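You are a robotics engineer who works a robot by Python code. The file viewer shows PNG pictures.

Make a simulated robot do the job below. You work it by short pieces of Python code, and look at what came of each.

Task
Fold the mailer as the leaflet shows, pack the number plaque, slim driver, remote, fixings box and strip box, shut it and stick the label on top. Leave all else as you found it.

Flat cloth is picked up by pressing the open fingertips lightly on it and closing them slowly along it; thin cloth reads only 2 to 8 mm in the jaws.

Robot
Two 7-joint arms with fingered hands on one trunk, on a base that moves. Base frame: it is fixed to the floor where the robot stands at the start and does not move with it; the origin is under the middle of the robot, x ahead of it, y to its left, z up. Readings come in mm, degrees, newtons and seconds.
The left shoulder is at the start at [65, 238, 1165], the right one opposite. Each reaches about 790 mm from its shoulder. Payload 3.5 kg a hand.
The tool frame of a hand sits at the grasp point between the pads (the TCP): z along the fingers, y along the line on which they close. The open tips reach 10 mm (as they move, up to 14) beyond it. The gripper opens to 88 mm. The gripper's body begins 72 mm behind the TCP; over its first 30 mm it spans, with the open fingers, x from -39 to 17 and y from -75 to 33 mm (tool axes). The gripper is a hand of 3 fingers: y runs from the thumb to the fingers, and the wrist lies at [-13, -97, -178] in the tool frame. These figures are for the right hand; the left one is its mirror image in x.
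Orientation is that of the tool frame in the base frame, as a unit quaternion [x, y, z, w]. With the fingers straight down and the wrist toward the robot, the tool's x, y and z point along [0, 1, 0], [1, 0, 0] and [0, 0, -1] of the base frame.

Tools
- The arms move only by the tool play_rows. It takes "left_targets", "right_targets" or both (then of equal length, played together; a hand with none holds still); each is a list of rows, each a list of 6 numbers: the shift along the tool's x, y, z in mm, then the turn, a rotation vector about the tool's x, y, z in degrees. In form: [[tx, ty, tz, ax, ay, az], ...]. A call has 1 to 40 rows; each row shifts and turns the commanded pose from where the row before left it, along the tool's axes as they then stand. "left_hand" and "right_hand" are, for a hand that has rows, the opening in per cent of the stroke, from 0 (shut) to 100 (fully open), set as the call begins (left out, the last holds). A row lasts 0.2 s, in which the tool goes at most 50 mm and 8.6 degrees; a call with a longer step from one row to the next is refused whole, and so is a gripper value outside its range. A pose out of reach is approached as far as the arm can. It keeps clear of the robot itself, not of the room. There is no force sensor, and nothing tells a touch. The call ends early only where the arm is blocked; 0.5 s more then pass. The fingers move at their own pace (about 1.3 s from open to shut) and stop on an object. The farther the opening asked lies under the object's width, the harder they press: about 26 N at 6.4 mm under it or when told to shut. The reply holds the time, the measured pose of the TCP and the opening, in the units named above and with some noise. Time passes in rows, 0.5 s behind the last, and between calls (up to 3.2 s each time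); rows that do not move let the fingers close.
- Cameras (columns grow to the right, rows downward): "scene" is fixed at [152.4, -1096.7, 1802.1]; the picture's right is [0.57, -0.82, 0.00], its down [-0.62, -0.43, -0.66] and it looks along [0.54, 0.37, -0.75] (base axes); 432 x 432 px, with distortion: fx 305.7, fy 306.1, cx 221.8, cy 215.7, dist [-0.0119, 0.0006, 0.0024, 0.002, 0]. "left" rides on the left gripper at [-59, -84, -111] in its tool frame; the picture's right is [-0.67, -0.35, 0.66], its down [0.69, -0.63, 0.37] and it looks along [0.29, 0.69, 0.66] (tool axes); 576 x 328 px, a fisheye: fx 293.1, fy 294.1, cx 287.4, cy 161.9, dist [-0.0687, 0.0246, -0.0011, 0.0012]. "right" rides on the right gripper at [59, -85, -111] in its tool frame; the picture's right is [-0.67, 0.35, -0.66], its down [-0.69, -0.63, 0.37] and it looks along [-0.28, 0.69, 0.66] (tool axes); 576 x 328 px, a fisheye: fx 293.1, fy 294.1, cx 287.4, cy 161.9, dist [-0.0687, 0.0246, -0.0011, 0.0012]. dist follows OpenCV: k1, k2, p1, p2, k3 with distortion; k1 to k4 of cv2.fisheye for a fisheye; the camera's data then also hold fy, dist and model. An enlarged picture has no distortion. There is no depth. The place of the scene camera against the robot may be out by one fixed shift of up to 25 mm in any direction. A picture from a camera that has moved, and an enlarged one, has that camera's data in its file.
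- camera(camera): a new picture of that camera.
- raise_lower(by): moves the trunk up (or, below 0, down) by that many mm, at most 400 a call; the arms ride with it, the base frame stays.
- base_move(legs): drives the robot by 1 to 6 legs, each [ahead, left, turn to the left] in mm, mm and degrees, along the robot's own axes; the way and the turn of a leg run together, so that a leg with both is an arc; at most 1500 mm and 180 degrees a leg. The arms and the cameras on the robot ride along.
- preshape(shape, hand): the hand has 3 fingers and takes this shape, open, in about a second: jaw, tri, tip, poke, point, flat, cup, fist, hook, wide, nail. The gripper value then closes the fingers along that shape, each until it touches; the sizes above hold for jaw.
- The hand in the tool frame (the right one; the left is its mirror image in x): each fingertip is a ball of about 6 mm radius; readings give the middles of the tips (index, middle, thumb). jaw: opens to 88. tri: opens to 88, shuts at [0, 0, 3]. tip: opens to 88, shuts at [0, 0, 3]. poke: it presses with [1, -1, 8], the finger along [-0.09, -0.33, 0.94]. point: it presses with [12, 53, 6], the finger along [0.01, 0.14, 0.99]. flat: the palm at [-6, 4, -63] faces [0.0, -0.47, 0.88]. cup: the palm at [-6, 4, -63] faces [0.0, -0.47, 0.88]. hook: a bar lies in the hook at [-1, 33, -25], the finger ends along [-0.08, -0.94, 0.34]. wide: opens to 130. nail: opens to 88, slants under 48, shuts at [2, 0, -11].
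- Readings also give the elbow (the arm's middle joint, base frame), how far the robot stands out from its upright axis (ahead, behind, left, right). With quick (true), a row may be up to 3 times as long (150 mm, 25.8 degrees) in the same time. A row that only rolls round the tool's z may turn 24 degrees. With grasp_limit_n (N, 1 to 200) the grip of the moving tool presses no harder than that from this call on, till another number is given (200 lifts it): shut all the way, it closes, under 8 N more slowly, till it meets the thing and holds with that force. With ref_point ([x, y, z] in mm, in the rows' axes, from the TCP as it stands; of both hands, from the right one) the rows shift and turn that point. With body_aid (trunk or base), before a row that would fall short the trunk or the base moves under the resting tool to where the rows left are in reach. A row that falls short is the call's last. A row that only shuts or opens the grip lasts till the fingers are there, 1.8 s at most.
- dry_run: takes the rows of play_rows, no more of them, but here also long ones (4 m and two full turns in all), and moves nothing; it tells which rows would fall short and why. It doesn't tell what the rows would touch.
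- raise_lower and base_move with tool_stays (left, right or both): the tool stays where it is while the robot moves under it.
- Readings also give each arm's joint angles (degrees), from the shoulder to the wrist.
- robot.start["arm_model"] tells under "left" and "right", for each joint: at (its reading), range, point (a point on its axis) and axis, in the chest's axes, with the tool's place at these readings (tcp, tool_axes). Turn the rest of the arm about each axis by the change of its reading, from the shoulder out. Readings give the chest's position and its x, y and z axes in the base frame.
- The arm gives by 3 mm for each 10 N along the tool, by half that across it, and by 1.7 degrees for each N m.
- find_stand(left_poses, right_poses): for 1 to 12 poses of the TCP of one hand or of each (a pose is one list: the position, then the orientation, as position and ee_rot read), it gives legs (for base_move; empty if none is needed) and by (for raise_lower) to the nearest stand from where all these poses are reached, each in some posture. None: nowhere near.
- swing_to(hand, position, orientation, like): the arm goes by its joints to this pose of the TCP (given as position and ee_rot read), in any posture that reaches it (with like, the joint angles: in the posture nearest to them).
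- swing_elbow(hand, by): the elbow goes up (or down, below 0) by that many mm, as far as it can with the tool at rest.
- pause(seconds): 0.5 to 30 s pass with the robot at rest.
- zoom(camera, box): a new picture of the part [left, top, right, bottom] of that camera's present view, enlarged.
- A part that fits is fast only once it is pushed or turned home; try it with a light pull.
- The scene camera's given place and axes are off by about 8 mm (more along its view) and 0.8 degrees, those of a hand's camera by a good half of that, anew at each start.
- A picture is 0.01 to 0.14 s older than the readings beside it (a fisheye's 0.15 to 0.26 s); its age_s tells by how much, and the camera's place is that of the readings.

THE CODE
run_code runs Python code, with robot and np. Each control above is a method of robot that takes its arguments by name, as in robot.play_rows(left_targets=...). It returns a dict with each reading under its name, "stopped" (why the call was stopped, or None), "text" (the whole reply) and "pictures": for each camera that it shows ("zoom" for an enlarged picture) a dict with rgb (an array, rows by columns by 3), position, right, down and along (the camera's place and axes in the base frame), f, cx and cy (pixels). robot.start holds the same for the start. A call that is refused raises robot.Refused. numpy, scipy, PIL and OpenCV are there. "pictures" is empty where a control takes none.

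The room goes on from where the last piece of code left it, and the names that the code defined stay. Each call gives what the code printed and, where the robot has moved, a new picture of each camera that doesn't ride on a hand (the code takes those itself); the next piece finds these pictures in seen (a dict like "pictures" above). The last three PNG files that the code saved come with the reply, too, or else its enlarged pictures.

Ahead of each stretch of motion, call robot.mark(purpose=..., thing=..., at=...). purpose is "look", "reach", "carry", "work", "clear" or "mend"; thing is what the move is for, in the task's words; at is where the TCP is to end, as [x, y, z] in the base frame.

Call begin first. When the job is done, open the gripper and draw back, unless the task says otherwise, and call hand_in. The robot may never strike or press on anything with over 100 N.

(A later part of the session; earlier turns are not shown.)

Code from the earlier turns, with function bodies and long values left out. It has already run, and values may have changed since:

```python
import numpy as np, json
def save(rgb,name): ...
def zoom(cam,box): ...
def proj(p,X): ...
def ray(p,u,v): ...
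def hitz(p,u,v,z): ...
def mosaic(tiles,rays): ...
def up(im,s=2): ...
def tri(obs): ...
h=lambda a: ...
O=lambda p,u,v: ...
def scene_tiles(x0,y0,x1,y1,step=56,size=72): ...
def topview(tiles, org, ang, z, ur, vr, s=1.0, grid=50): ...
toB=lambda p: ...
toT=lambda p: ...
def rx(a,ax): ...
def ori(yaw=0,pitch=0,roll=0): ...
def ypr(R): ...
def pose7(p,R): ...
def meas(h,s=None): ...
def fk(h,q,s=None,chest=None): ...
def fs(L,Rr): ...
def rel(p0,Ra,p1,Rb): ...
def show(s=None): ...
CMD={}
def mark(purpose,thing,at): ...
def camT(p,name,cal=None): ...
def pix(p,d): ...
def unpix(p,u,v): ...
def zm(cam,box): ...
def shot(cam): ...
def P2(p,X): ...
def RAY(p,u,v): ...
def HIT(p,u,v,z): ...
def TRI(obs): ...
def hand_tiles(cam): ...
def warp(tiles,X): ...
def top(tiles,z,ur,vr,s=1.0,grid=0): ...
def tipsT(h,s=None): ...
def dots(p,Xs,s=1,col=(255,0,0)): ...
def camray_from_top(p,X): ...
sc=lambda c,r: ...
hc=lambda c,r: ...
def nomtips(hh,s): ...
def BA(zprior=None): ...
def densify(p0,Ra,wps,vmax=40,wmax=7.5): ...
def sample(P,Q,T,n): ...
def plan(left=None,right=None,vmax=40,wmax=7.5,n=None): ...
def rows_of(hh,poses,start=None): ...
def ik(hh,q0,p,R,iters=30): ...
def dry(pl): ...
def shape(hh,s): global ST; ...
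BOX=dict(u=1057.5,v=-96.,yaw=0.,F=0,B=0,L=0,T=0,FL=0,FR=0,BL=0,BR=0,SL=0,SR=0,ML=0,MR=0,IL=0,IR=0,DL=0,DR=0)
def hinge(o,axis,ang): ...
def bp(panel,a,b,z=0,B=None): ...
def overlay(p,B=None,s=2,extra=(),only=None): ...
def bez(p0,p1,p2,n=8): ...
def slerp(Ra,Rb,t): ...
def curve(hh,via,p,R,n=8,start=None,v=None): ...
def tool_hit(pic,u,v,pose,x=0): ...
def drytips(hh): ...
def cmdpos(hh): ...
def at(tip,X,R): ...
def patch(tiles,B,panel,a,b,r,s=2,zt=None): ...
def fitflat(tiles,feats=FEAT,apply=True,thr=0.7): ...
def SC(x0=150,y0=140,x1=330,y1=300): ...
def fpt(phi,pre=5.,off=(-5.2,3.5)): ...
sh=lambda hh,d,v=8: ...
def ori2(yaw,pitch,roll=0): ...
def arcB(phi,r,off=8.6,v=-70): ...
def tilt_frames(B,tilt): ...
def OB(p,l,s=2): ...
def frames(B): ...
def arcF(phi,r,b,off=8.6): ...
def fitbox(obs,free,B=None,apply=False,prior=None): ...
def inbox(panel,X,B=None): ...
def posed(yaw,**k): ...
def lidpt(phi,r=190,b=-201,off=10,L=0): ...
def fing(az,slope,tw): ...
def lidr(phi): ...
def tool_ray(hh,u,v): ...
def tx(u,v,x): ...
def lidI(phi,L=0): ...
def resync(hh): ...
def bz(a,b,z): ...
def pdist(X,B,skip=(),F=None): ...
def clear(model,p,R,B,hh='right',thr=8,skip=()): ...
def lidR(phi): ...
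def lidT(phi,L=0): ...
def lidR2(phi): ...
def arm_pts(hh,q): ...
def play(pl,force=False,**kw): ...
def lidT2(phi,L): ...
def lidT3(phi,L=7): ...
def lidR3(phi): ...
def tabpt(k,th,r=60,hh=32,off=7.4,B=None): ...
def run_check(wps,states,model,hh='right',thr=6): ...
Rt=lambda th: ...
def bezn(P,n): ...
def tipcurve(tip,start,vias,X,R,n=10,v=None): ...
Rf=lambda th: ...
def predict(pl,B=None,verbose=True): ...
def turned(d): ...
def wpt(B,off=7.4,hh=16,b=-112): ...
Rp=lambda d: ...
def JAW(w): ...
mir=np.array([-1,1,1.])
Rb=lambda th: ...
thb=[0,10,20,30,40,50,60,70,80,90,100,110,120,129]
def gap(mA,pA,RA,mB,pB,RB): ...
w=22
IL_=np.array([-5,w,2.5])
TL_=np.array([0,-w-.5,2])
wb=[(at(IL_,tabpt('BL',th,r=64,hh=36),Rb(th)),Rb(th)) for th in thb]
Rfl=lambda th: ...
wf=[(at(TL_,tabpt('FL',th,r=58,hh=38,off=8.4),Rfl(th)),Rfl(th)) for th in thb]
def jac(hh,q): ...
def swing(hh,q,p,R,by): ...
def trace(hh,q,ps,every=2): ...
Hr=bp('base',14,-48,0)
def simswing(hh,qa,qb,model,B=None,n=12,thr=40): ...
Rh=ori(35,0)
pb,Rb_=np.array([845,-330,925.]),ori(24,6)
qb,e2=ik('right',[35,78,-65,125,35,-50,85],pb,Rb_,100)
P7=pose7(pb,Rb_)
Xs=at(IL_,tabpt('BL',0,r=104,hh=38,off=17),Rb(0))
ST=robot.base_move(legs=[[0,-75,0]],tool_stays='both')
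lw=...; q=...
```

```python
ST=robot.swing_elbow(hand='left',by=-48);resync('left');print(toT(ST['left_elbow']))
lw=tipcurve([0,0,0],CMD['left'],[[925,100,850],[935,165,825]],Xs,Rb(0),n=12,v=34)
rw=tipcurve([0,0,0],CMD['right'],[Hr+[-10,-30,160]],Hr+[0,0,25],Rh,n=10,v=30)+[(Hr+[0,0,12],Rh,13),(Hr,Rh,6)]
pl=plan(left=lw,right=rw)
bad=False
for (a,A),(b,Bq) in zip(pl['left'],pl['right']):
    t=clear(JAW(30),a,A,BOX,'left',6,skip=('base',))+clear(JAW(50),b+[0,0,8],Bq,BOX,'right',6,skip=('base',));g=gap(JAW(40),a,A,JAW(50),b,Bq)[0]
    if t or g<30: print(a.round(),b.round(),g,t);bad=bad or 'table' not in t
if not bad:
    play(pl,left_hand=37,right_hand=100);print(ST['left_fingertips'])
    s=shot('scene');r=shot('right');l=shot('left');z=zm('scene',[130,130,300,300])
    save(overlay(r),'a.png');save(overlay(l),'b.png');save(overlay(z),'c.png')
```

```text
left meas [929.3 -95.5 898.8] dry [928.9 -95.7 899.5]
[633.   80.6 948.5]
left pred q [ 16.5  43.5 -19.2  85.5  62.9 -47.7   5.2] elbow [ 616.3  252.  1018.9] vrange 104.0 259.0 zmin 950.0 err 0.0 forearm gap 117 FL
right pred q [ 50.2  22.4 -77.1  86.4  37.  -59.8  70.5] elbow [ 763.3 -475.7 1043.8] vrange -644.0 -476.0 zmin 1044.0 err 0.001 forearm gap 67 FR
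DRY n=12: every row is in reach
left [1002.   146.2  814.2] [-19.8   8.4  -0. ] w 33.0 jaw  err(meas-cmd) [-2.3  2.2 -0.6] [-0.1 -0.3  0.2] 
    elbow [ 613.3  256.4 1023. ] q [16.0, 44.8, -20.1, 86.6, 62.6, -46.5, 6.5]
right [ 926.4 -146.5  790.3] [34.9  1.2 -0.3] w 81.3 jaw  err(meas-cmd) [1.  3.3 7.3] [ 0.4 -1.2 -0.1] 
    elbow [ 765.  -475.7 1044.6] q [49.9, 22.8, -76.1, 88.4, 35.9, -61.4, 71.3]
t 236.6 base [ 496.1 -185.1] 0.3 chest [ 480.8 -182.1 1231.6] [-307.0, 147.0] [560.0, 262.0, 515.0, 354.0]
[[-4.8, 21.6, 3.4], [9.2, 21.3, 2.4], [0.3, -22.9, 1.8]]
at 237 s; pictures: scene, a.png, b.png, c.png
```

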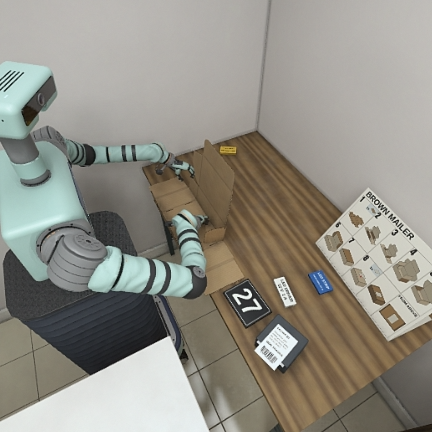

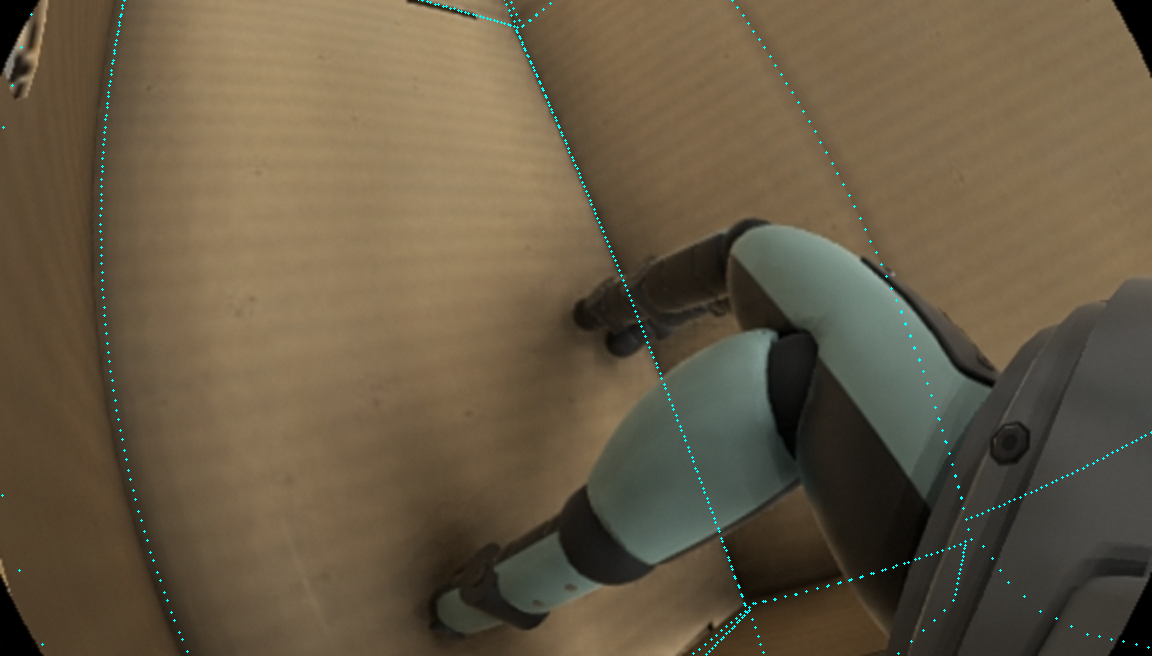

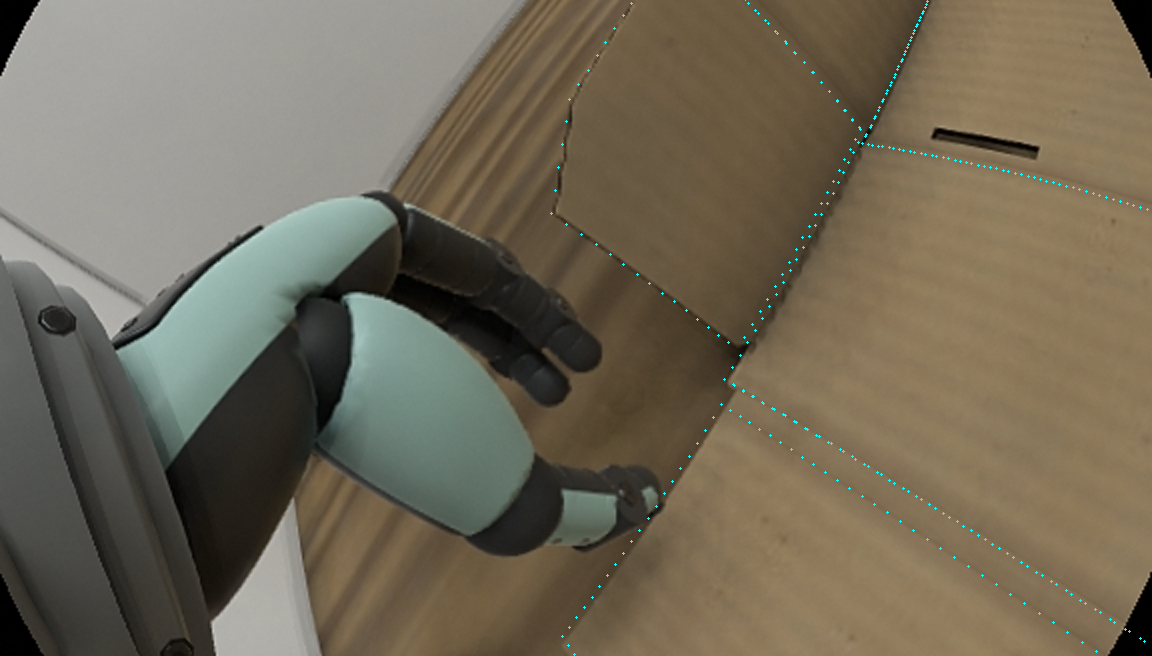

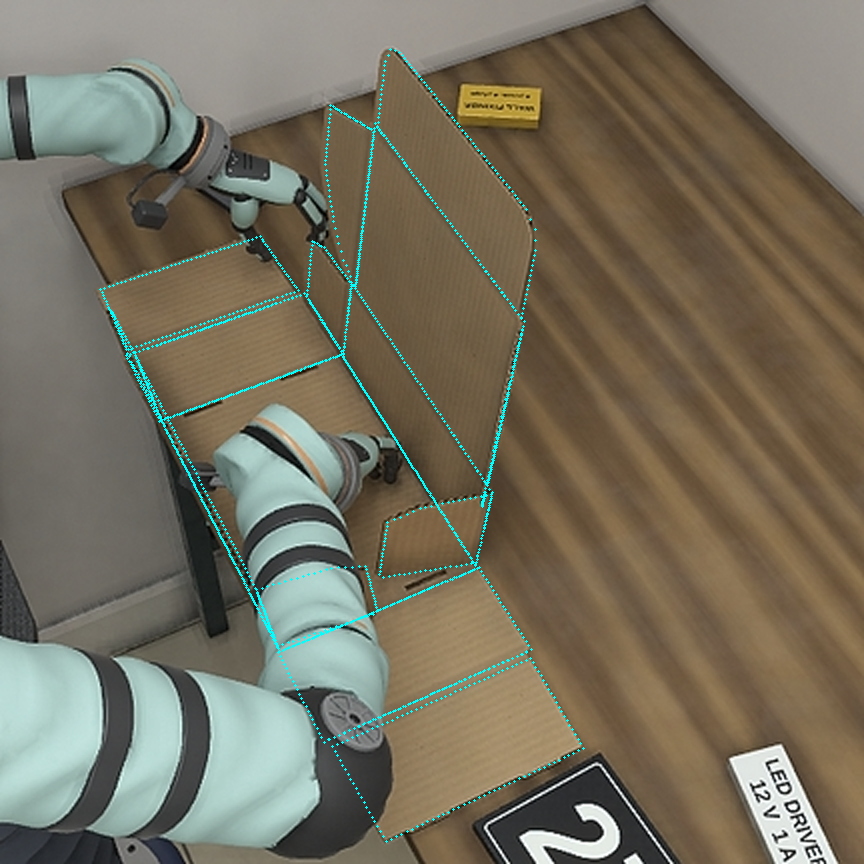

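```python
Bm=dict(BOX,B=84)
wb=[(at(IL_,tabpt('BL',th,r=62,hh=36,B=Bm),Rb(th)),Rb(th)) for th in thb]
inn=[(at(IL_,tabpt('BL',0,r=66,hh=37,off=14),Rb(0)),Rb(0),16)]
bk=[(at(IL_,tabpt('BL',th,r=r_,hh=36,B=Bm),Rb(th)),Rb(th),18) for th,r_ in((115,62),(100,63),(85,66),(68,72))]
mark('work','back left corner tab of the mailer',wb[-1][0])
play(plan(left=inn+[x+(14,) for x in wb[1:]]+[wb[-1]+(14,2)]+bk))
s=shot('scene');r=shot('right');l=shot('left');z=zm('scene',[130,130,300,300])
B=dict(BOX,BL=88)
save(overlay(r,B),'a.png');save(overlay(l,B),'b.png');save(overlay(z,B),'c.png')
```

```text
left pred q [  0.8  33.1 -14.9 110.1  39.8 -60.5  37.4] elbow [533.7 218.  972.1] vrange 132.0 250.0 zmin 937.0 err 0.0 forearm gap 75 F
DRY n=20: every row is in reach
left [917.8  69.4 821. ] [-6.3  8.3 -7.2] w 32.8 jaw  err(meas-cmd) [-1.  -0.6 -0.7] [ 0.3 -0.3  0. ] 
    elbow [533.2 213.2 973.9] q [-0.2, 33.0, -14.4, 111.0, 39.4, -60.3, 36.9]
right [ 926.2 -147.6  790.2] [34.8  1.4 -0.3] w 78.0 jaw  err(meas-cmd) [0.8 2.2 7.2] [ 0.5 -1.3 -0.2] 
    elbow [ 765.1 -478.2 1042.6] q [49.9, 22.9, -76.0, 88.5, 35.9, -61.4, 71.4]
t 241.8 base [ 496.1 -185. ] 0.3 chest [ 481.6 -182.4 1231. ] [-307.0, 147.0] [493.0, 262.0, 472.0, 354.0]
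at 242 s; pictures: scene, a.png, b.png, c.png
```

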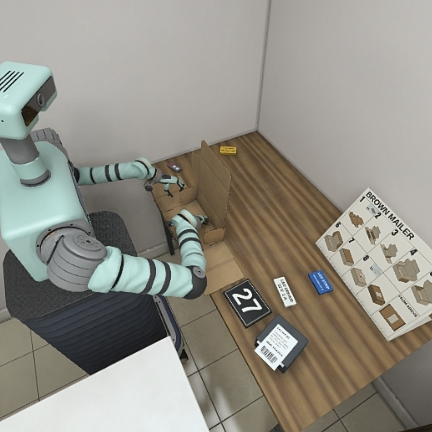

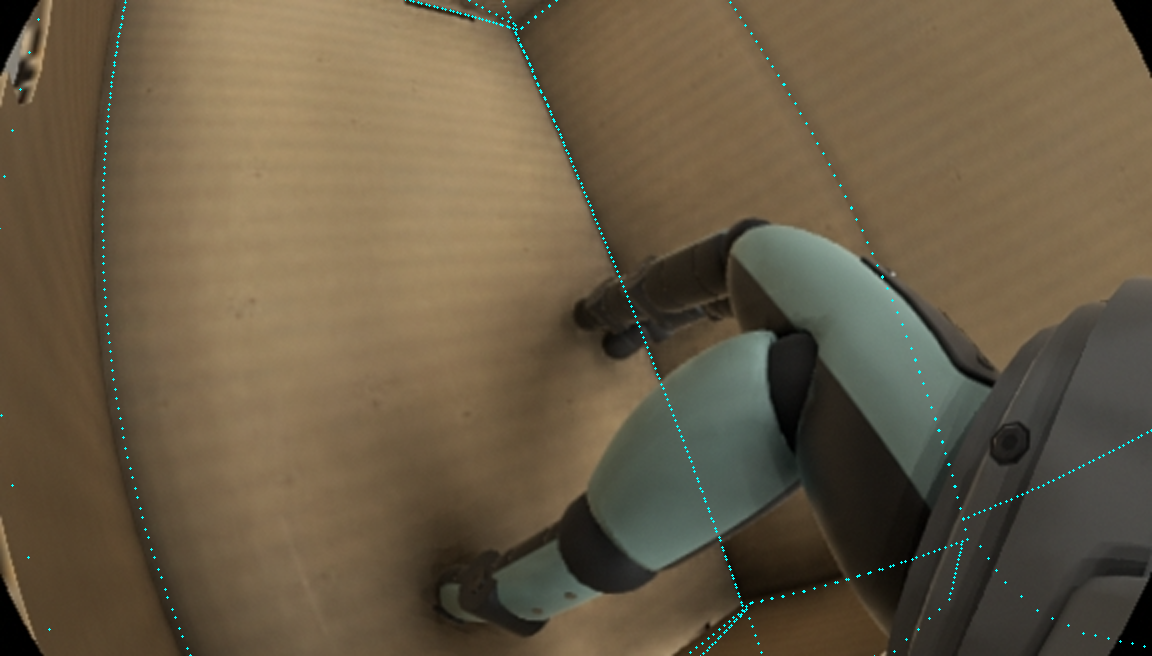

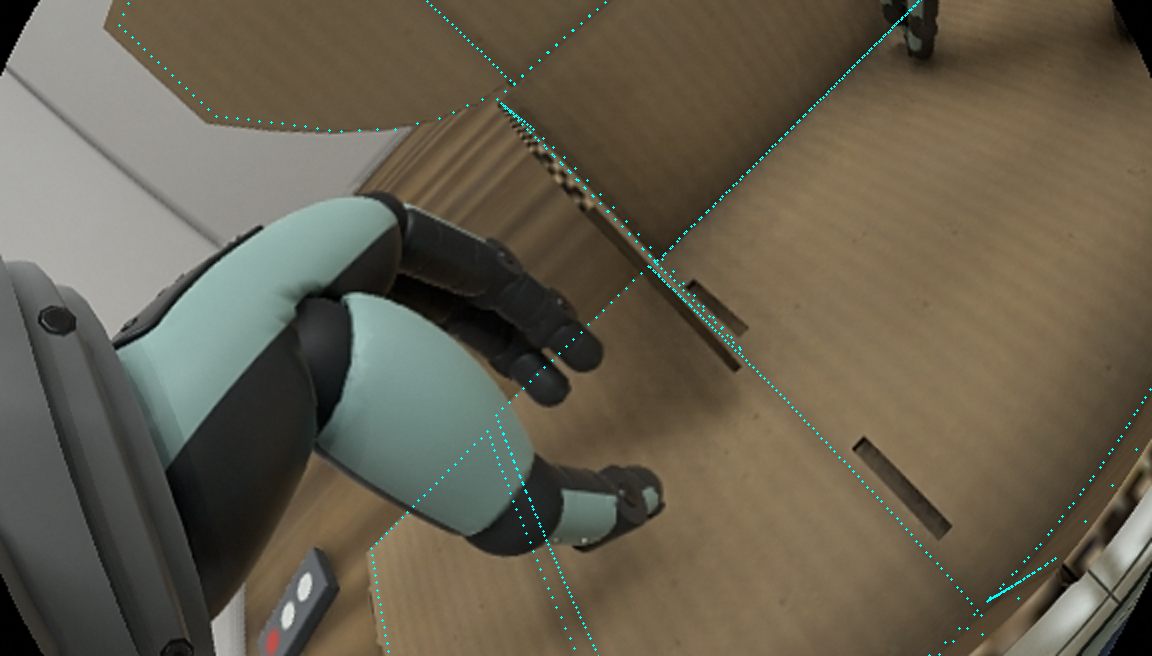

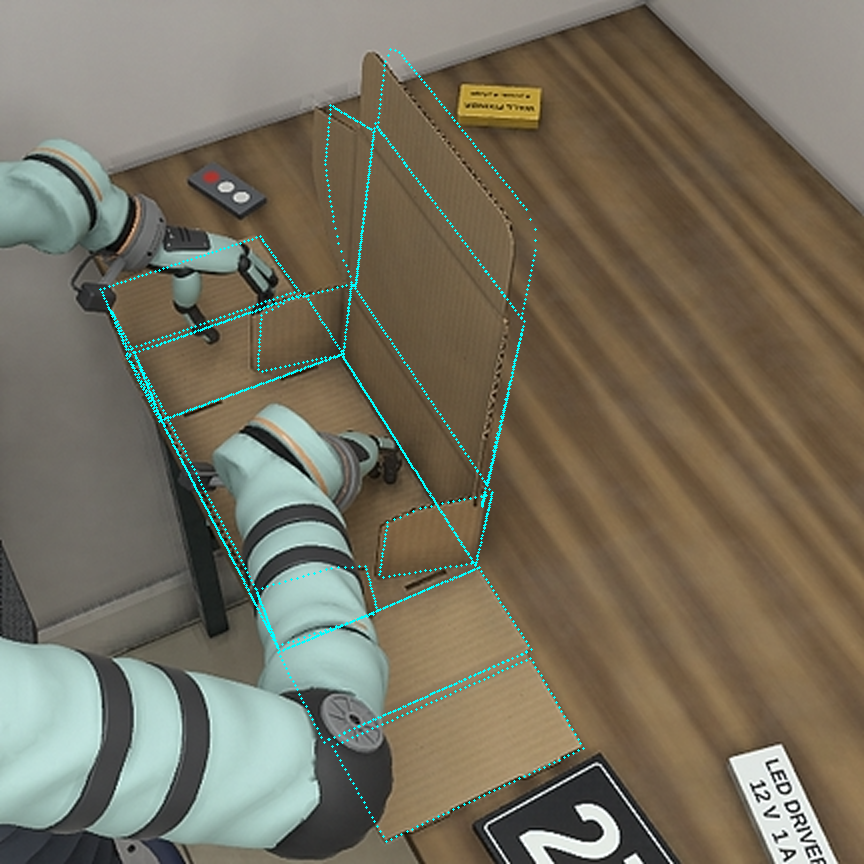

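```python
BOX.update(B=84.5,BL=85)
Rfl=lambda th:ori(np.interp(th,[0,70,131],[-12,-62,-78]),2,-np.interp(th,[0,60,131],[0,0,6]))
thf=[0,10,20,30,40,50,60,70,80,90,100,110,120,131]
Bm=dict(BOX,F=86)
wf=[(at(TL_,tabpt('FL',th,r=58,hh=36,off=8.4,B=Bm),Rfl(th)),Rfl(th)) for th in thf]
X0=tabpt('FL',0,r=58,hh=38,off=20)
p,R=CMD['left'];t0=p+R@TL_
hop=tipcurve(TL_,CMD['left'],[t0+[-15,10,100],X0+[-8,0,130]],X0,Rfl(0),n=10,v=24)
bk=[(at(TL_,tabpt('FL',th,r=58,hh=h_,off=8.4,B=Bm),Rfl(th)),Rfl(th),18) for th,h_ in((115,38),(100,46),(88,62),(80,85),(76,105))]
run_check(hop,[{}]*10,JAW(w),'left',thr=7);print('--')
run_check(wf[4:10],[dict(F=86,FL=t) for t in thf[4:10]],JAW(w),'left',thr=7);print('--')
run_check(bk,[dict(F=86,FL=t) for t in (115,100,88,86,86)],JAW(w),'left',thr=4)
for by in(0,-20,-35):
    q=swing('left',ST['left_joint angles'],p,R,by);print(by,fk('left',q)[0][3].round());trace('left',q,hop+wf+bk,5)
```

```text
--
{'F': 86, 'FL': 40} T-FL 0-, Td-FL -0-, Tp-FL -1-, Tm-FL 4-
{'F': 86, 'FL': 50} T-FL 0-, Mp-BL 5-, Td-FL -0-, Tp-FL -1-, Tm-FL 4-
{'F': 86, 'FL': 60} T-FL 0-, Td-FL 0-, Tp-FL -1-, Tm-FL 4-
{'F': 86, 'FL': 70} T-FL 0-, Td-FL 0-, Tp-FL -0-, Tm-FL 5-
{'F': 86, 'FL': 80} T-FL 0-, Td-FL 0-, Tp-FL -0-, Tm-FL 5-
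{'F': 86, 'FL': 90} T-FL 0-, Td-FL 1-, Tp-FL 0-, Tm-FL 5-
--
{'F': 86, 'FL': 115} T-FL 0-, Td-FL 1-, Tp-FL 1-
{'F': 86, 'FL': 100} T-FL 0-, Td-FL 1-, Tp-FL 1-
{'F': 86, 'FL': 88} T-FL 0-, Td-FL 1-
0 [529. 218. 971.]
l 0 [912.  73. 849.] el [534. 226. 977.] wr [ 799.  120. 1010.] [  1.  35. -13. 116.  43. -67.  40.] 0.0
l 5 [850.  82. 905.] el [ 503.  257. 1000.] wr [ 745.  122. 1074.] [ -6.  42.  -9. 134.  52. -83.  48.] 0.0
l 10 [838.  83. 819.] el [479. 237. 987.] wr [740. 117. 993.] [-10.  38. -16. 123.  39. -69.  37.] 0.0
l 15 [879.  56. 822.] el [ 575.  288. 1038.] wr [819. 141. 996.] [  9.  53. -29. 109.  73. -56.  -2.] 0.0
l 20 [890.   6. 823.] el [ 640.  267. 1042.] wr [877. 111. 997.] [ 23.  49. -38.  99.  95. -64. -24.] 0.0
l 25 [890.   6. 833.] el [ 641.  271. 1047.] wr [ 876.  111. 1007.] [ 24.  50. -38. 101.  96. -64. -22.] 0.0
l 28 [884.  31. 892.] el [ 624.  304. 1082.] wr [ 853.  131. 1066.] [ 22.  60. -33. 113.  94. -64. -10.] 0.0
-20 [524. 183. 953.]
l 0 [912.  73. 849.] el [525. 190. 956.] wr [ 799.  120. 1010.] [ -1.  26.  -7. 116.  45. -72.  32.] 0.0
l 5 [850.  82. 905.] el [494. 217. 972.] wr [ 745.  122. 1074.] [ -7.  32.  -4. 134.  53. -89.  41.] 0.0
l 10 [838.  83. 819.] el [466. 199. 966.] wr [740. 117. 993.] [-12.  29. -10. 123.  41. -73.  28.] 0.0
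l 15 [879.  56. 822.] el [ 557.  260. 1006.] wr [819. 141. 996.] [  5.  44. -20. 109.  74. -66.  -6.] 0.0
l 20 [890.   6. 823.] el [ 624.  246. 1013.] wr [877. 111. 997.] [ 19.  42. -29.  99.  93. -74. -23.] 0.0
l 25 [890.   6. 833.] el [ 625.  250. 1017.] wr [ 876.  111. 1007.] [ 19.  43. -28. 100.  94. -75. -21.] 0.0
l 28 [884.  31. 892.] el [ 610.  283. 1046.] wr [ 853.  131. 1066.] [ 17.  52. -23. 112.  94. -75.  -9.] 0.0
-35 [520. 145. 939.]
l 0 [912.  73. 849.] el [521. 150. 941.] wr [ 799.  120. 1010.] [ -1.  18.  -1. 116.  45. -77.  24.] 0.0
l 5 [850.  82. 905.] el [491. 171. 949.] wr [ 745.  122. 1074.] [ -7.  22.   2. 134.  54. -95.  33.] 0.0
l 10 [838.  83. 819.] el [459. 157. 948.] wr [740. 117. 993.] [-13.  19.  -4. 123.  42. -77.  20.] 0.0
l 15 [879.  56. 822.] el [545. 225. 977.] wr [819. 141. 996.] [  3.  34. -11. 109.  74. -76.  -9.] 0.0
l 20 [890.   6. 823.] el [610. 219. 988.] wr [877. 111. 997.] [ 15.  35. -20.  99.  91. -84. -23.] 0.0
l 25 [890.   6. 833.] el [612. 223. 991.] wr [ 876.  111. 1007.] [ 15.  36. -20. 100.  92. -85. -21.] 0.0
l 28 [884.  31. 892.] el [ 600.  255. 1012.] wr [ 853.  131. 1066.] [ 13.  43. -15. 112.  93. -86.  -8.] 0.0
at 242 s; pictures: none, as the robot has not moved
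```

```python
mark('reach','front left corner tab of the mailer',hop[-1][0])
ST=robot.swing_elbow(hand='left',by=-33);resync('left');print(toT(ST['left_elbow']))
hop=tipcurve(TL_,CMD['left'],[t0+[-15,10,100],X0+[-8,0,130]],X0,Rfl(0),n=10,v=24)
play(plan(left=hop),quiet=True)
mark('work','front left corner tab of the mailer',wf[-1][0])
play(plan(left=[x+(14,) for x in wf]+[wf[-1]+(14,2)]+bk[:4]))
s=shot('scene');r=shot('right');l=shot('left');z=zm('scene',[130,130,300,300])
B=dict(BOX,FL=86)
save(overlay(l,B),'b.png');save(overlay(z,B),'c.png')
```

```text
left meas [917.   69.5 821. ] dry [918.7  69.7 821.7]
[516.6 149.5 942.8]
left pred q [-14.9  21.   -4.7 124.3  41.4 -75.7  20.6] elbow [446.3 163.7 954.6] vrange 156.0 179.0 zmin 943.0 err 0.0 forearm gap 108 FL
DRY n=9: every row is in reach
left pred q [ 14.   43.  -18.4 108.7  92.1 -82.3 -12.2] elbow [ 602.3  254.2 1011.9] vrange 169.0 254.0 zmin 953.0 err 0.001 forearm gap 87 FL
DRY n=19: every row is in reach
left [886.9  28.1 871.8] [-64.6   2.1  -1.7] w 33.4 jaw  err(meas-cmd) [ 0.8  0.8 -0.2] [-0.1 -0.1  0. ] 
    elbow [ 602.7  252.1 1012.7] q [13.2, 43.1, -17.4, 109.3, 92.4, -82.5, -12.6]
right [ 926.5 -146.8  791.3] [34.9  1.4 -0.3] w 78.2 jaw  err(meas-cmd) [1.  3.  8.3] [ 0.5 -1.3 -0.1] 
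    elbow [ 761.  -478.1 1040.8] q [49.9, 22.8, -76.1, 88.4, 35.9, -61.3, 71.3]
t 250.8 base [ 496.1 -185. ] 0.3 chest [ 481.9 -182.2 1231.1] [-307.0, 147.0] [494.0, 262.0, 513.0, 354.0]
at 251 s; pictures: scene, b.png, c.png
```

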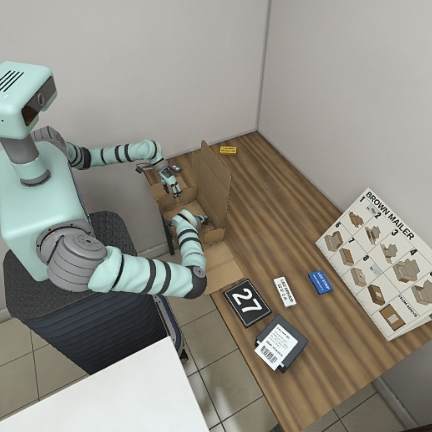

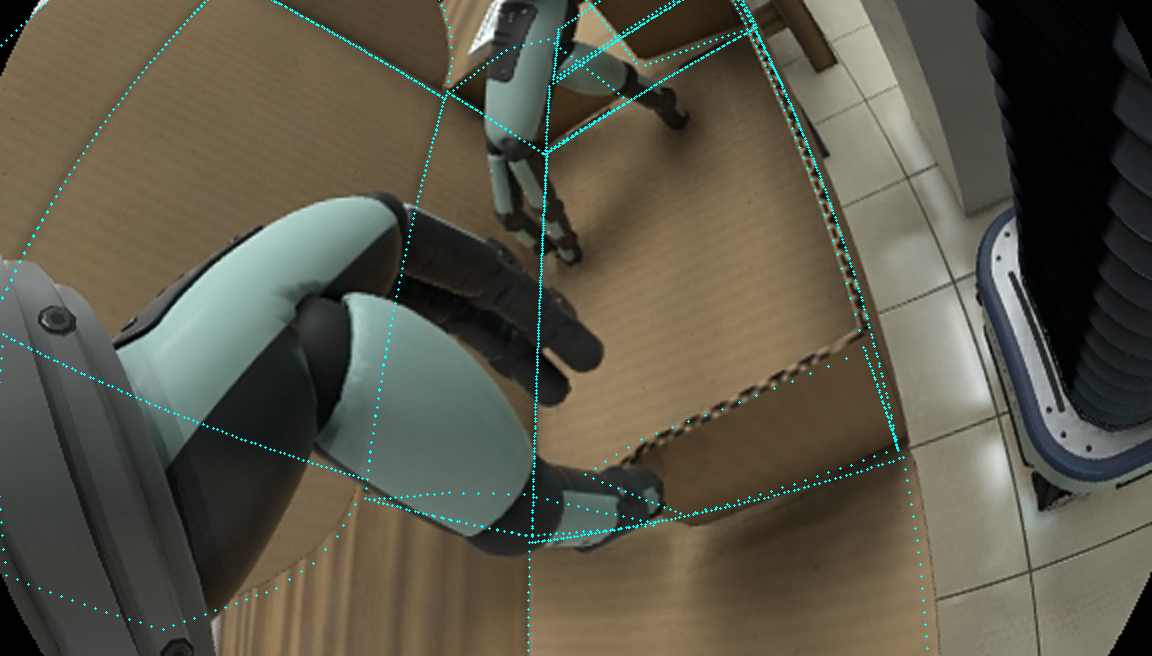

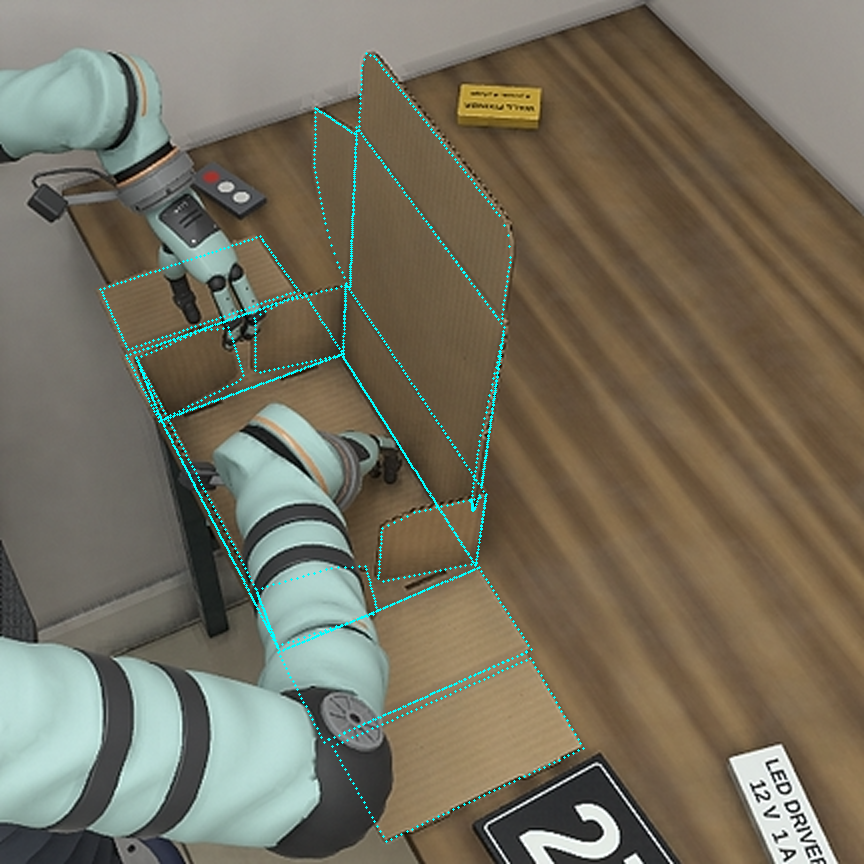

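```python
Bn=fitbox(OB(l,[(690,525,'FL',-92,211),(862,328,'FL',-173,130.5),(636,455,'FL',-169,188)]),['F','FL'],dict(BOX,FL=84),apply=True)
print('cabinet corner',HIT(l,*h(966,213),0) if False else HIT(l,482.7,106.3,0))
p,R=meas('left')
def intool(px,py,x0):
    c,d=RAY(l,(px+.5)/2-.5,(py+.5)/2-.5);c=R.T@(c-p);d=R.T@d;return (c+d*(x0-c[0])/d[0]).round(1)
for n,px,py,x0 in(('Ttip',642,497,0),('Tjoint',620,500,0),('Tseg',585,510,0),('Tseg0',560,508,0),('Tmcp',520,505,-2),('Tbase',420,400,-5),('Itip',578,347,-5),('Idip',545,312,-5),('Ipip',500,275,-6),('Imcp',390,232,-8)):
    print(n,intool(px,py,x0))
z2=zm('scene',[150,160,200,210]);save(dots(z2,[p+R@(np.array(m[0])*mir) for m in JAW(22).values()],2),'a.png')
save(dots(l,[p+R@(np.array(m[0])*mir) for k,m in JAW(22).items() if k[0] in 'ITM'],2),'b.png')
```

```text
{'F': 84.0, 'FL': 83.3} res [0.6 5.7 1.6]
cabinet corner [ 656.  -567.2    0. ]
Ttip [  0.  -21.1   5.9]
Tjoint [  0.  -23.7  -4.6]
Tseg [  0.  -28.9 -19.7]
Tseg0 [  0.  -29.7 -27.5]
Tmcp [ -2.  -32.8 -41. ]
Tbase [ -5.  -17.7 -60.3]
Itip [-5.  28.1  4. ]
Idip [-5.  39.2 -4.5]
Ipip [ -6.   44.9 -21. ]
Imcp [ -8.   30.7 -61.6]
at 253 s; pictures: a.png, b.png
```

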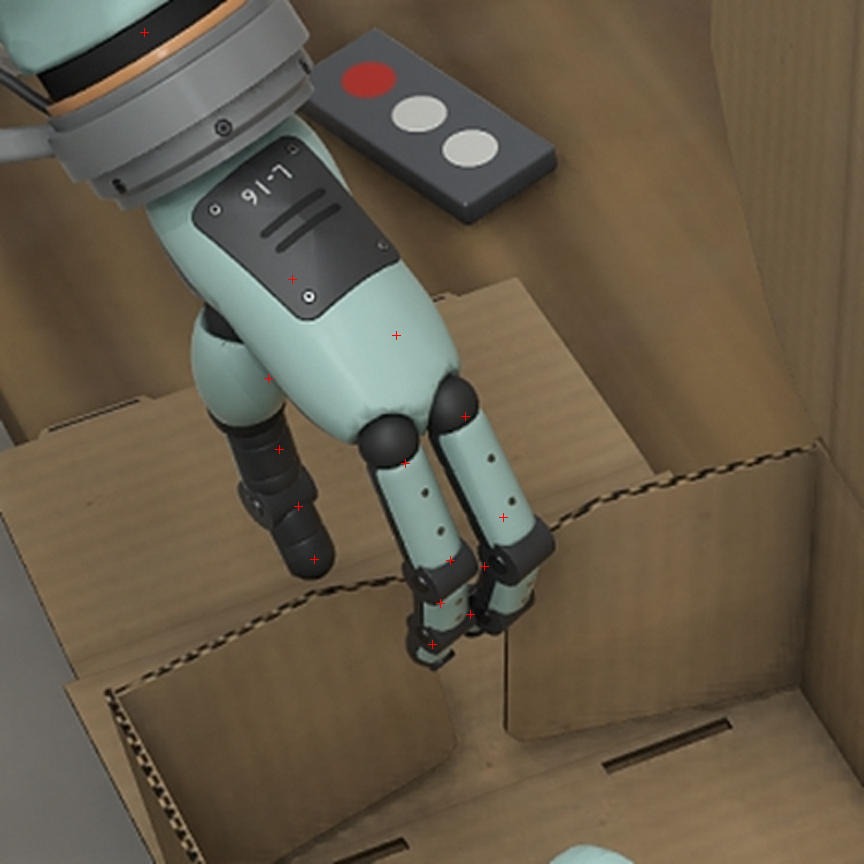

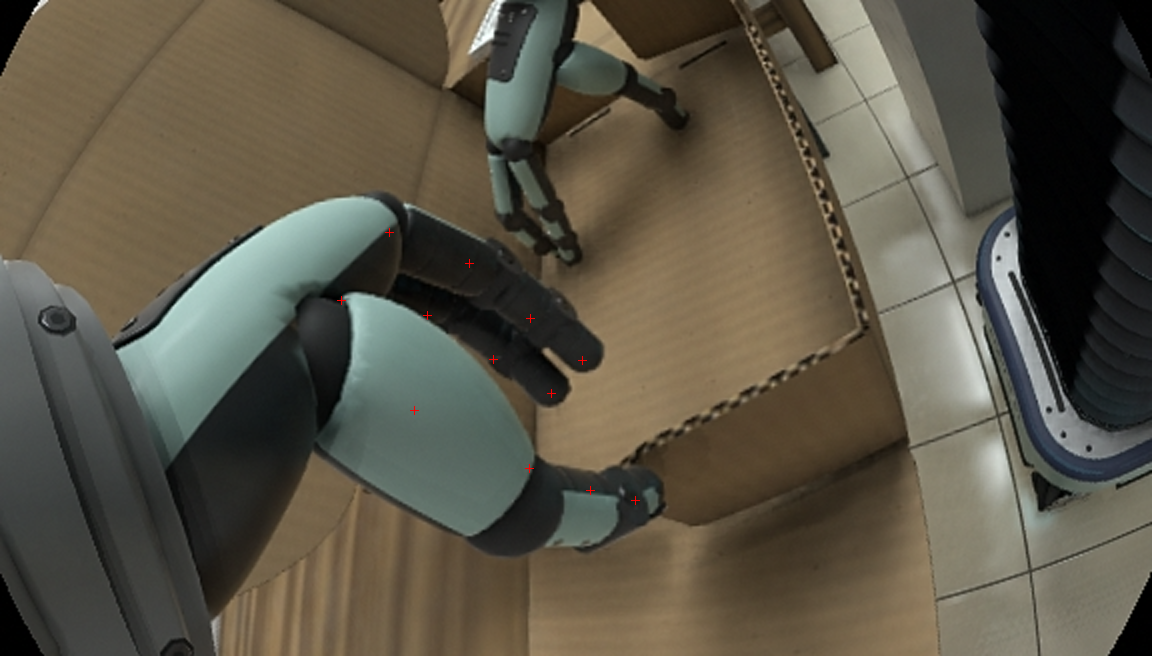

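```python
def JAW(w):
    f=lambda a,b,c:float(np.interp(w,[6,22,50],[a,b,c]))
    return {'cam':([62,-92,-118],19),'cam2':([59,-85,-111],16),'flange':([-13,-64,-134],42),'wrist':([-13,-97,-178],50),'palm':([-3,-15,-90],20),'palm2':([-6,10,-78],16),
       'I':([5,w,2.5],6),'M':([-9,w,3],6),'T':([0,-w-.5,2],7),'Id':([6,f(22,36,54),f(-4,-7,-12)],7),'Md':([-10,f(22,36,54),f(-4,-7,-12)],7),'Ip':([8,f(36,44,54),f(-19,-24,-30)],8),'Mp':([-11,f(36,44,54),f(-19,-24,-30)],8),
       'Im':([9,30,-62],10),'Mm':([-12,30,-62],10),'Td':([0,f(-14,-28,-50),f(-12,-14,-15)],8),'Tp':([2,f(-25,-33,-43),f(-38,-41,-44)],10),'Tm':([5,f(-15,-20,-27),-60],16)}
z3=zm('scene',[190,130,270,230]);save(overlay(z3),'a.png')
w=28;TR_=np.array([0,-w-.5,2]);IR_=np.array([5,w,2.5]);MR_=np.array([-9,w,3])
def drpose(dr,cross=20,pitch=18,s=120,r0=58):
    B=dict(BOX,DR=dr);R=ori(90-dr-cross+BOX['yaw'],pitch)
    X=bp('DR',175+s,-122.5-r0,8.4,B);return at(TR_,X,R),R
for dr in(38,15,-10,-32):
    p,R=drpose(dr);print(dr,p.round(),ypr(R),clear(JAW(w),p,R,dict(BOX,DR=dr),thr=9),[inbox('DR',p+R@t,dict(BOX,DR=dr)).round() for t in(IR_,MR_)])
```

```text
38 [ 997. -252. 1003.] [31.4 18.  -0. ] I-DR -3-, T-DR 0+, Id-L -4-, Ip-L -5-, Td-DR 3+ [array([ 316., -129.,   -4.]), array([ 316., -134.,  -17.])]
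15 [1009. -257. 1001.] [54.4 18.   0. ] I-DR -4-, T-DR 0+, Id-L -4-, Ip-L -7-, Td-DR 3+ [array([ 314., -129.,   -4.]), array([ 315., -133.,  -17.])]
-10 [1023. -258.  999.] [79.4 18.   0. ] I-DR -4-, T-DR 0+, Id-L -5-, Ip-L -9-, Td-DR 4+ [array([ 312., -128.,   -4.]), array([ 313., -133.,  -17.])]
-32 [1035. -253.  996.] [101.4  18.   -0. ] I-DR -3-, T-DR 0+, Id-L -6-, Ip-L -7+, Mp-L 7-, Td-DR 3+ [array([ 310., -127.,   -4.]), array([ 311., -132.,  -17.])]
at 255 s; pictures: a.png
```

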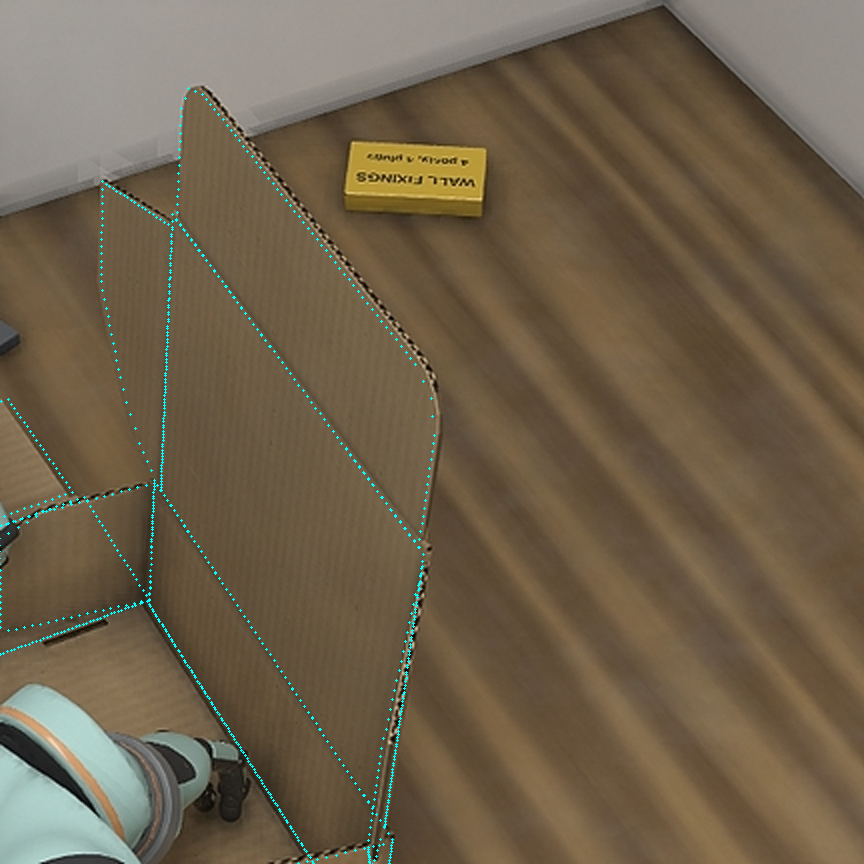

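```python
drs=[38,28,18,8,-2,-12,-22,-32]
tw=[drpose(d,cross=np.interp(d,[-32,38],[28,26])) for d in drs]
def dropen(dr,dz=0):
    B=dict(BOX,DR=dr);R=ori(90-dr-50+BOX['yaw'],18);return bp('DR',175+128,-122.5-36,-1,B)+[0,0,dz],R
pin,Rin=dropen(38)
print(pin,ypr(Rin),clear(JAW(w),pin,Rin,BOX,thr=16))
for d,x in zip(drs[::2]+drs[-1:],tw[::2]+tw[-1:]): print(d,clear(JAW(w),x[0],x[1],dict(BOX,DR=d),thr=7))
pR,RR=CMD['right'];pL,RL=CMD['left']
ptop=pin+[-4,-2,52]
rw=[(pR+[0,0,22],RR,14)]+tipcurve([0,0,0],(pR+[0,0,22],RR),[[900,-175,960],[900,-250,1095]],ptop,Rin,n=12,v=38)
Rl=ori(-35,0);Hl=bp('base',12,55,0);Hl[2]=783
lw=[(pL+[0,0,22],RL,14)]+tipcurve([0,0,0],(pL+[0,0,22],RL),[Hl+[-10,5,135]],Hl+[0,0,28],Rl,n=8,v=20)+[(Hl+[0,0,12],Rl,10),(Hl,Rl,6)]
pl=plan(left=lw,right=rw)
def both_check(pl,wl,wr,thr=8,B=None,skip=('base',)):
    B=B or BOX
    for i in range(len(next(iter(pl.values())))):
        a,A=pl['left'][i] if 'left' in pl else CMD['left'];b,Bq=pl['right'][i] if 'right' in pl else CMD['right']
        t=(clear(JAW(wl),a,A,B,'left',thr,skip) if 'left' in pl else '')+' | '+(clear(JAW(wr),b,Bq,B,'right',thr,skip) if 'right' in pl else '');g=gap(JAW(wl),a,A,JAW(wr),b,Bq)
        if len(t)>3 or g[0]<30: print(i,a.round(),b.round(),'gap %.0f %s %s'%g,t)
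both_check(pl,50,40)
predict(pl)
pl2=plan(right=rw+[(pin,Rin)]+tw);predict(pl2);dry(pl2)
```

```text
[ 996.4 -254.   998.1] [ 1.4 18.   0. ] I-DR 11-, T-DR 10+, Id-DR 14-, Ip-L 13-
38 I-DR 2-, T-DR 0+, Id-DR 3-, Ip-L -0-, Td-DR 4+
18 I-DR 2-, T-DR 0+, Id-DR 3-, Ip-L -1-, Td-DR 4+
-2 I-DR 3-, T-DR 0+, Id-L 3-, Ip-L -1-, Td-DR 5+
-22 I-DR 3-, T-DR 0+, Id-L 3-, Ip-L -2-, Td-DR 5+
-32 I-DR 4-, T-DR 0+, Id-L 2-, Ip-L -3-, Td-DR 4+
11 [924. -47. 789.] [ 964. -251. 1058.] gap 214 wrist cam I-table 1, M-table 1, T-table 1 | 
12 [924. -47. 783.] [ 992. -256. 1050.] gap 209 wrist cam I-table -4, M-table -5, T-table -5 | 
left pred q [ 14.2  24.1 -28.2  98.4  46.5 -68.9  16.9] elbow [605.2 165.8 958.5] vrange 166.0 258.0 zmin 959.0 err 0.001 forearm gap 47 F
right pred q [  58.7   39.6  -53.7  119.8   54.5 -112.5  109.8] elbow [ 785.7 -545.6 1123.6] vrange -550.0 -478.0 zmin 1047.0 err 0.001 forearm gap 76 FR
right pred q [ 70.6  41.1 -65.9  62.3 153.1 -71.7 -57.6] elbow [ 809.8 -533.9 1175.9] vrange -611.0 -479.0 zmin 1048.0 err 0.001 forearm gap 79 FR
DRY n=24: every row is in reach
at 257 s; pictures: scene
```

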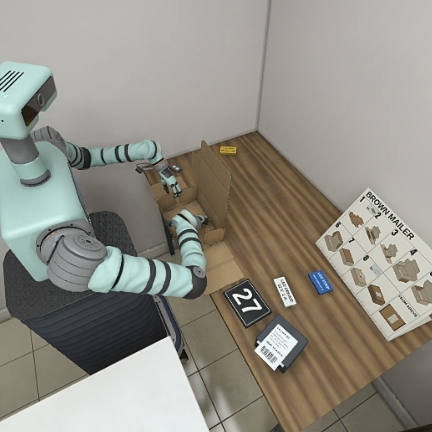

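```python
mark('mend','right dust flap of the mailer, bent too early',ptop)
play(pl,left_hand=100,right_hand=50);print(ST['right_fingertips'])
s=shot('scene');r=shot('right');l=shot('left');z=zm('scene',[130,130,300,300])
save(overlay(r,extra=[pin+Rin@t for t in(TR_,IR_,MR_)]),'a.png');save(overlay(l),'b.png');save(overlay(z),'c.png')
```

```text
left pred q [ 14.2  24.1 -28.2  98.4  46.5 -68.9  16.9] elbow [605.2 165.8 958.5] vrange 166.0 258.0 zmin 959.0 err 0.001 forearm gap 47 F
right pred q [  58.7   39.6  -53.7  119.8   54.5 -112.5  109.8] elbow [ 785.7 -545.6 1123.6] vrange -550.0 -478.0 zmin 1047.0 err 0.001 forearm gap 76 FR
DRY n=13: every row is in reach
left [927.1 -47.3 790.2] [-35.    1.5   0.3] w 86.6 jaw  err(meas-cmd) [ 2.7 -0.5  7.2] [-0.6 -1.4 -0. ] 
    elbow [601.1 164.1 958.5] q [13.2, 24.2, -27.1, 100.3, 46.2, -68.4, 16.0]
right [ 992.5 -255.7 1048.9] [ 1.4 18.  -0. ] w 42.6 jaw  err(meas-cmd) [ 0.1  0.3 -1.2] [-0.  0. -0.] 
    elbow [ 789.8 -544.  1121.9] q [58.8, 38.8, -53.6, 119.9, 54.8, -114.0, 110.5]
t 261.4 base [ 496.1 -184.9] 0.3 chest [ 481.7 -182.5 1231.1] [-307.0, 147.0] [544.0, 262.0, 421.0, 429.0]
[[4.5, 27.5, 2.9], [-9.1, 27.9, 4.3], [-0.4, -29.4, 2.7]]
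at 261 s; pictures: scene, a.png, b.png, c.png
```

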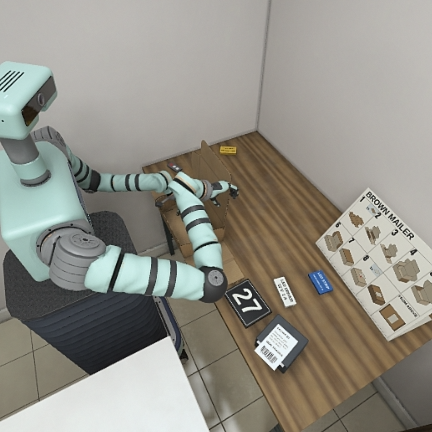

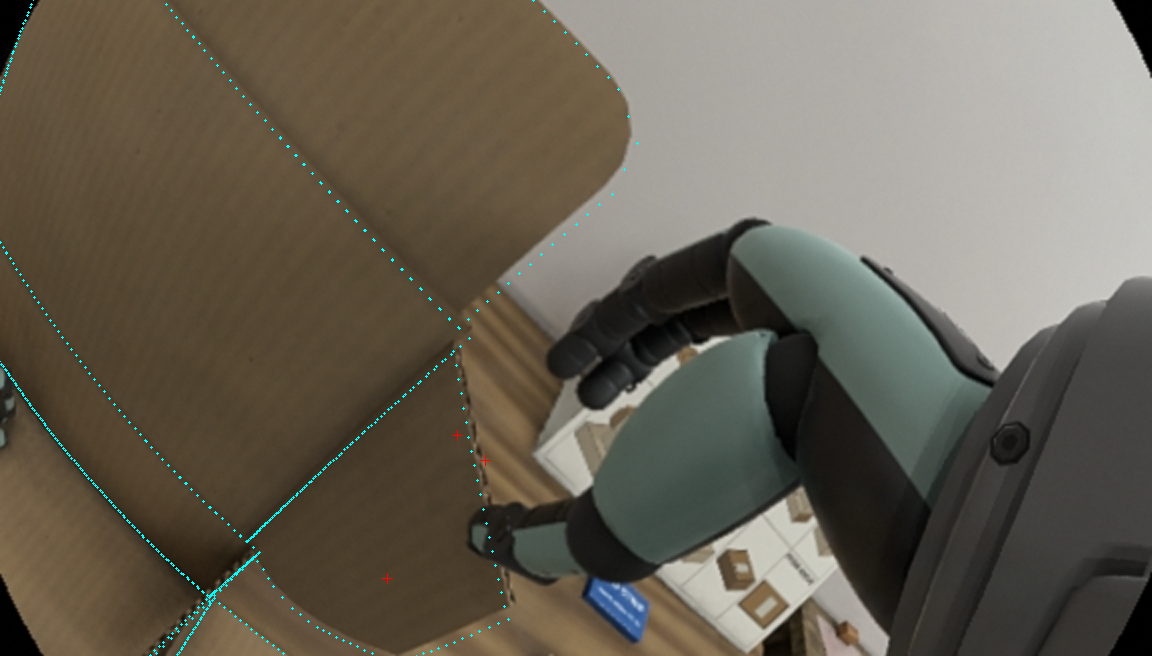

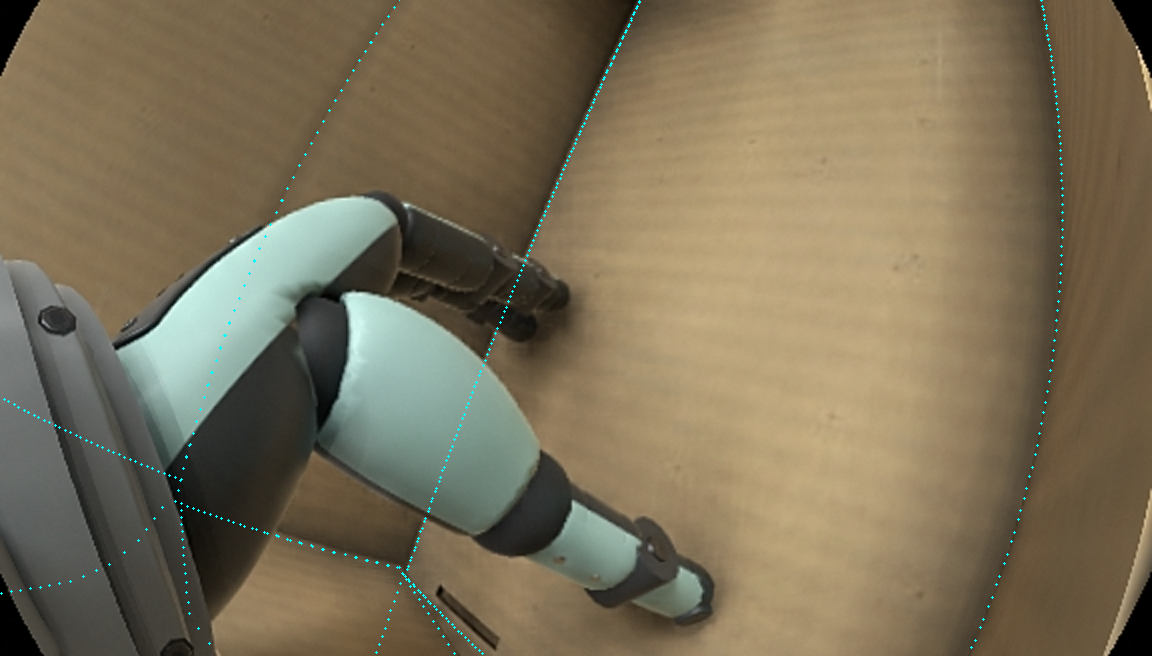

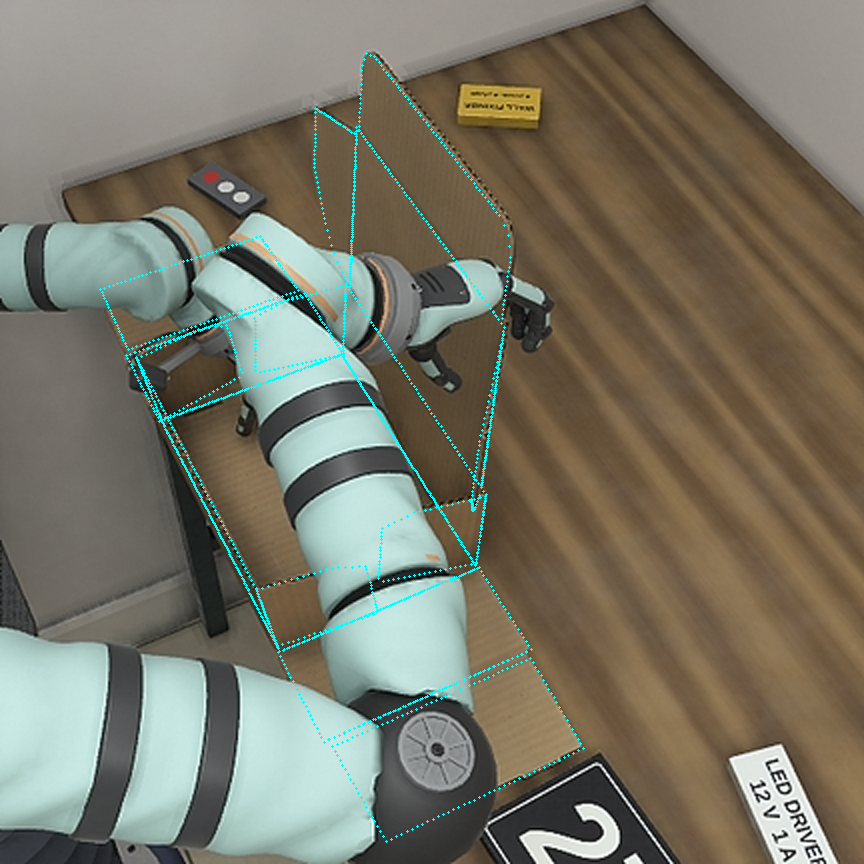

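```python
rel_=[drpose(-16,cross=28)+(14,),drpose(0,cross=30)+(14,),dropen(3)+(14,)]
mark('mend','right dust flap of the mailer, bent too early',tw[-1][0])
play(plan(right=[(pin,Rin,18)]+[x+(14,) for x in tw]+[tw[-1]+(14,2)]+rel_))
s=shot('scene');r=shot('right');z=zm('scene',[130,130,300,300])
B=dict(BOX,DR=3)
save(overlay(r,B),'a.png');save(overlay(z,B),'c.png')
```

```text
right pred q [ 117.9   40.  -142.8  108.3  147.6   34.8  -31. ] elbow [ 807.9 -473.9 1379.7] vrange -612.0 -474.0 zmin 1103.0 err 0.001 forearm gap 139 DR
DRY n=25: every row is in reach
left [926.8 -47.1 790.4] [-34.8   1.5   0.3] w 76.9 jaw  err(meas-cmd) [ 2.3 -0.3  7.4] [-0.6 -1.4  0.2] 
    elbow [600.8 165.  959.4] q [13.1, 24.2, -27.1, 100.1, 46.2, -68.4, 16.0]
right [1017.5 -260.9  996.6] [36.2 17.9  0.2] w 44.1 jaw  err(meas-cmd) [0.7 0.3 0.5] [ 0.1  0.1 -0.2] 
    elbow [ 769.7 -607.6 1176.4] q [63.1, 55.3, -68.6, 109.6, 47.2, -46.3, 63.9]
t 267.4 base [ 496.1 -185. ] 0.3 chest [ 481.9 -183.3 1233.8] [-307.0, 147.0] [569.0, 262.0, 421.0, 487.0]
at 268 s; pictures: scene, a.png, c.png
```

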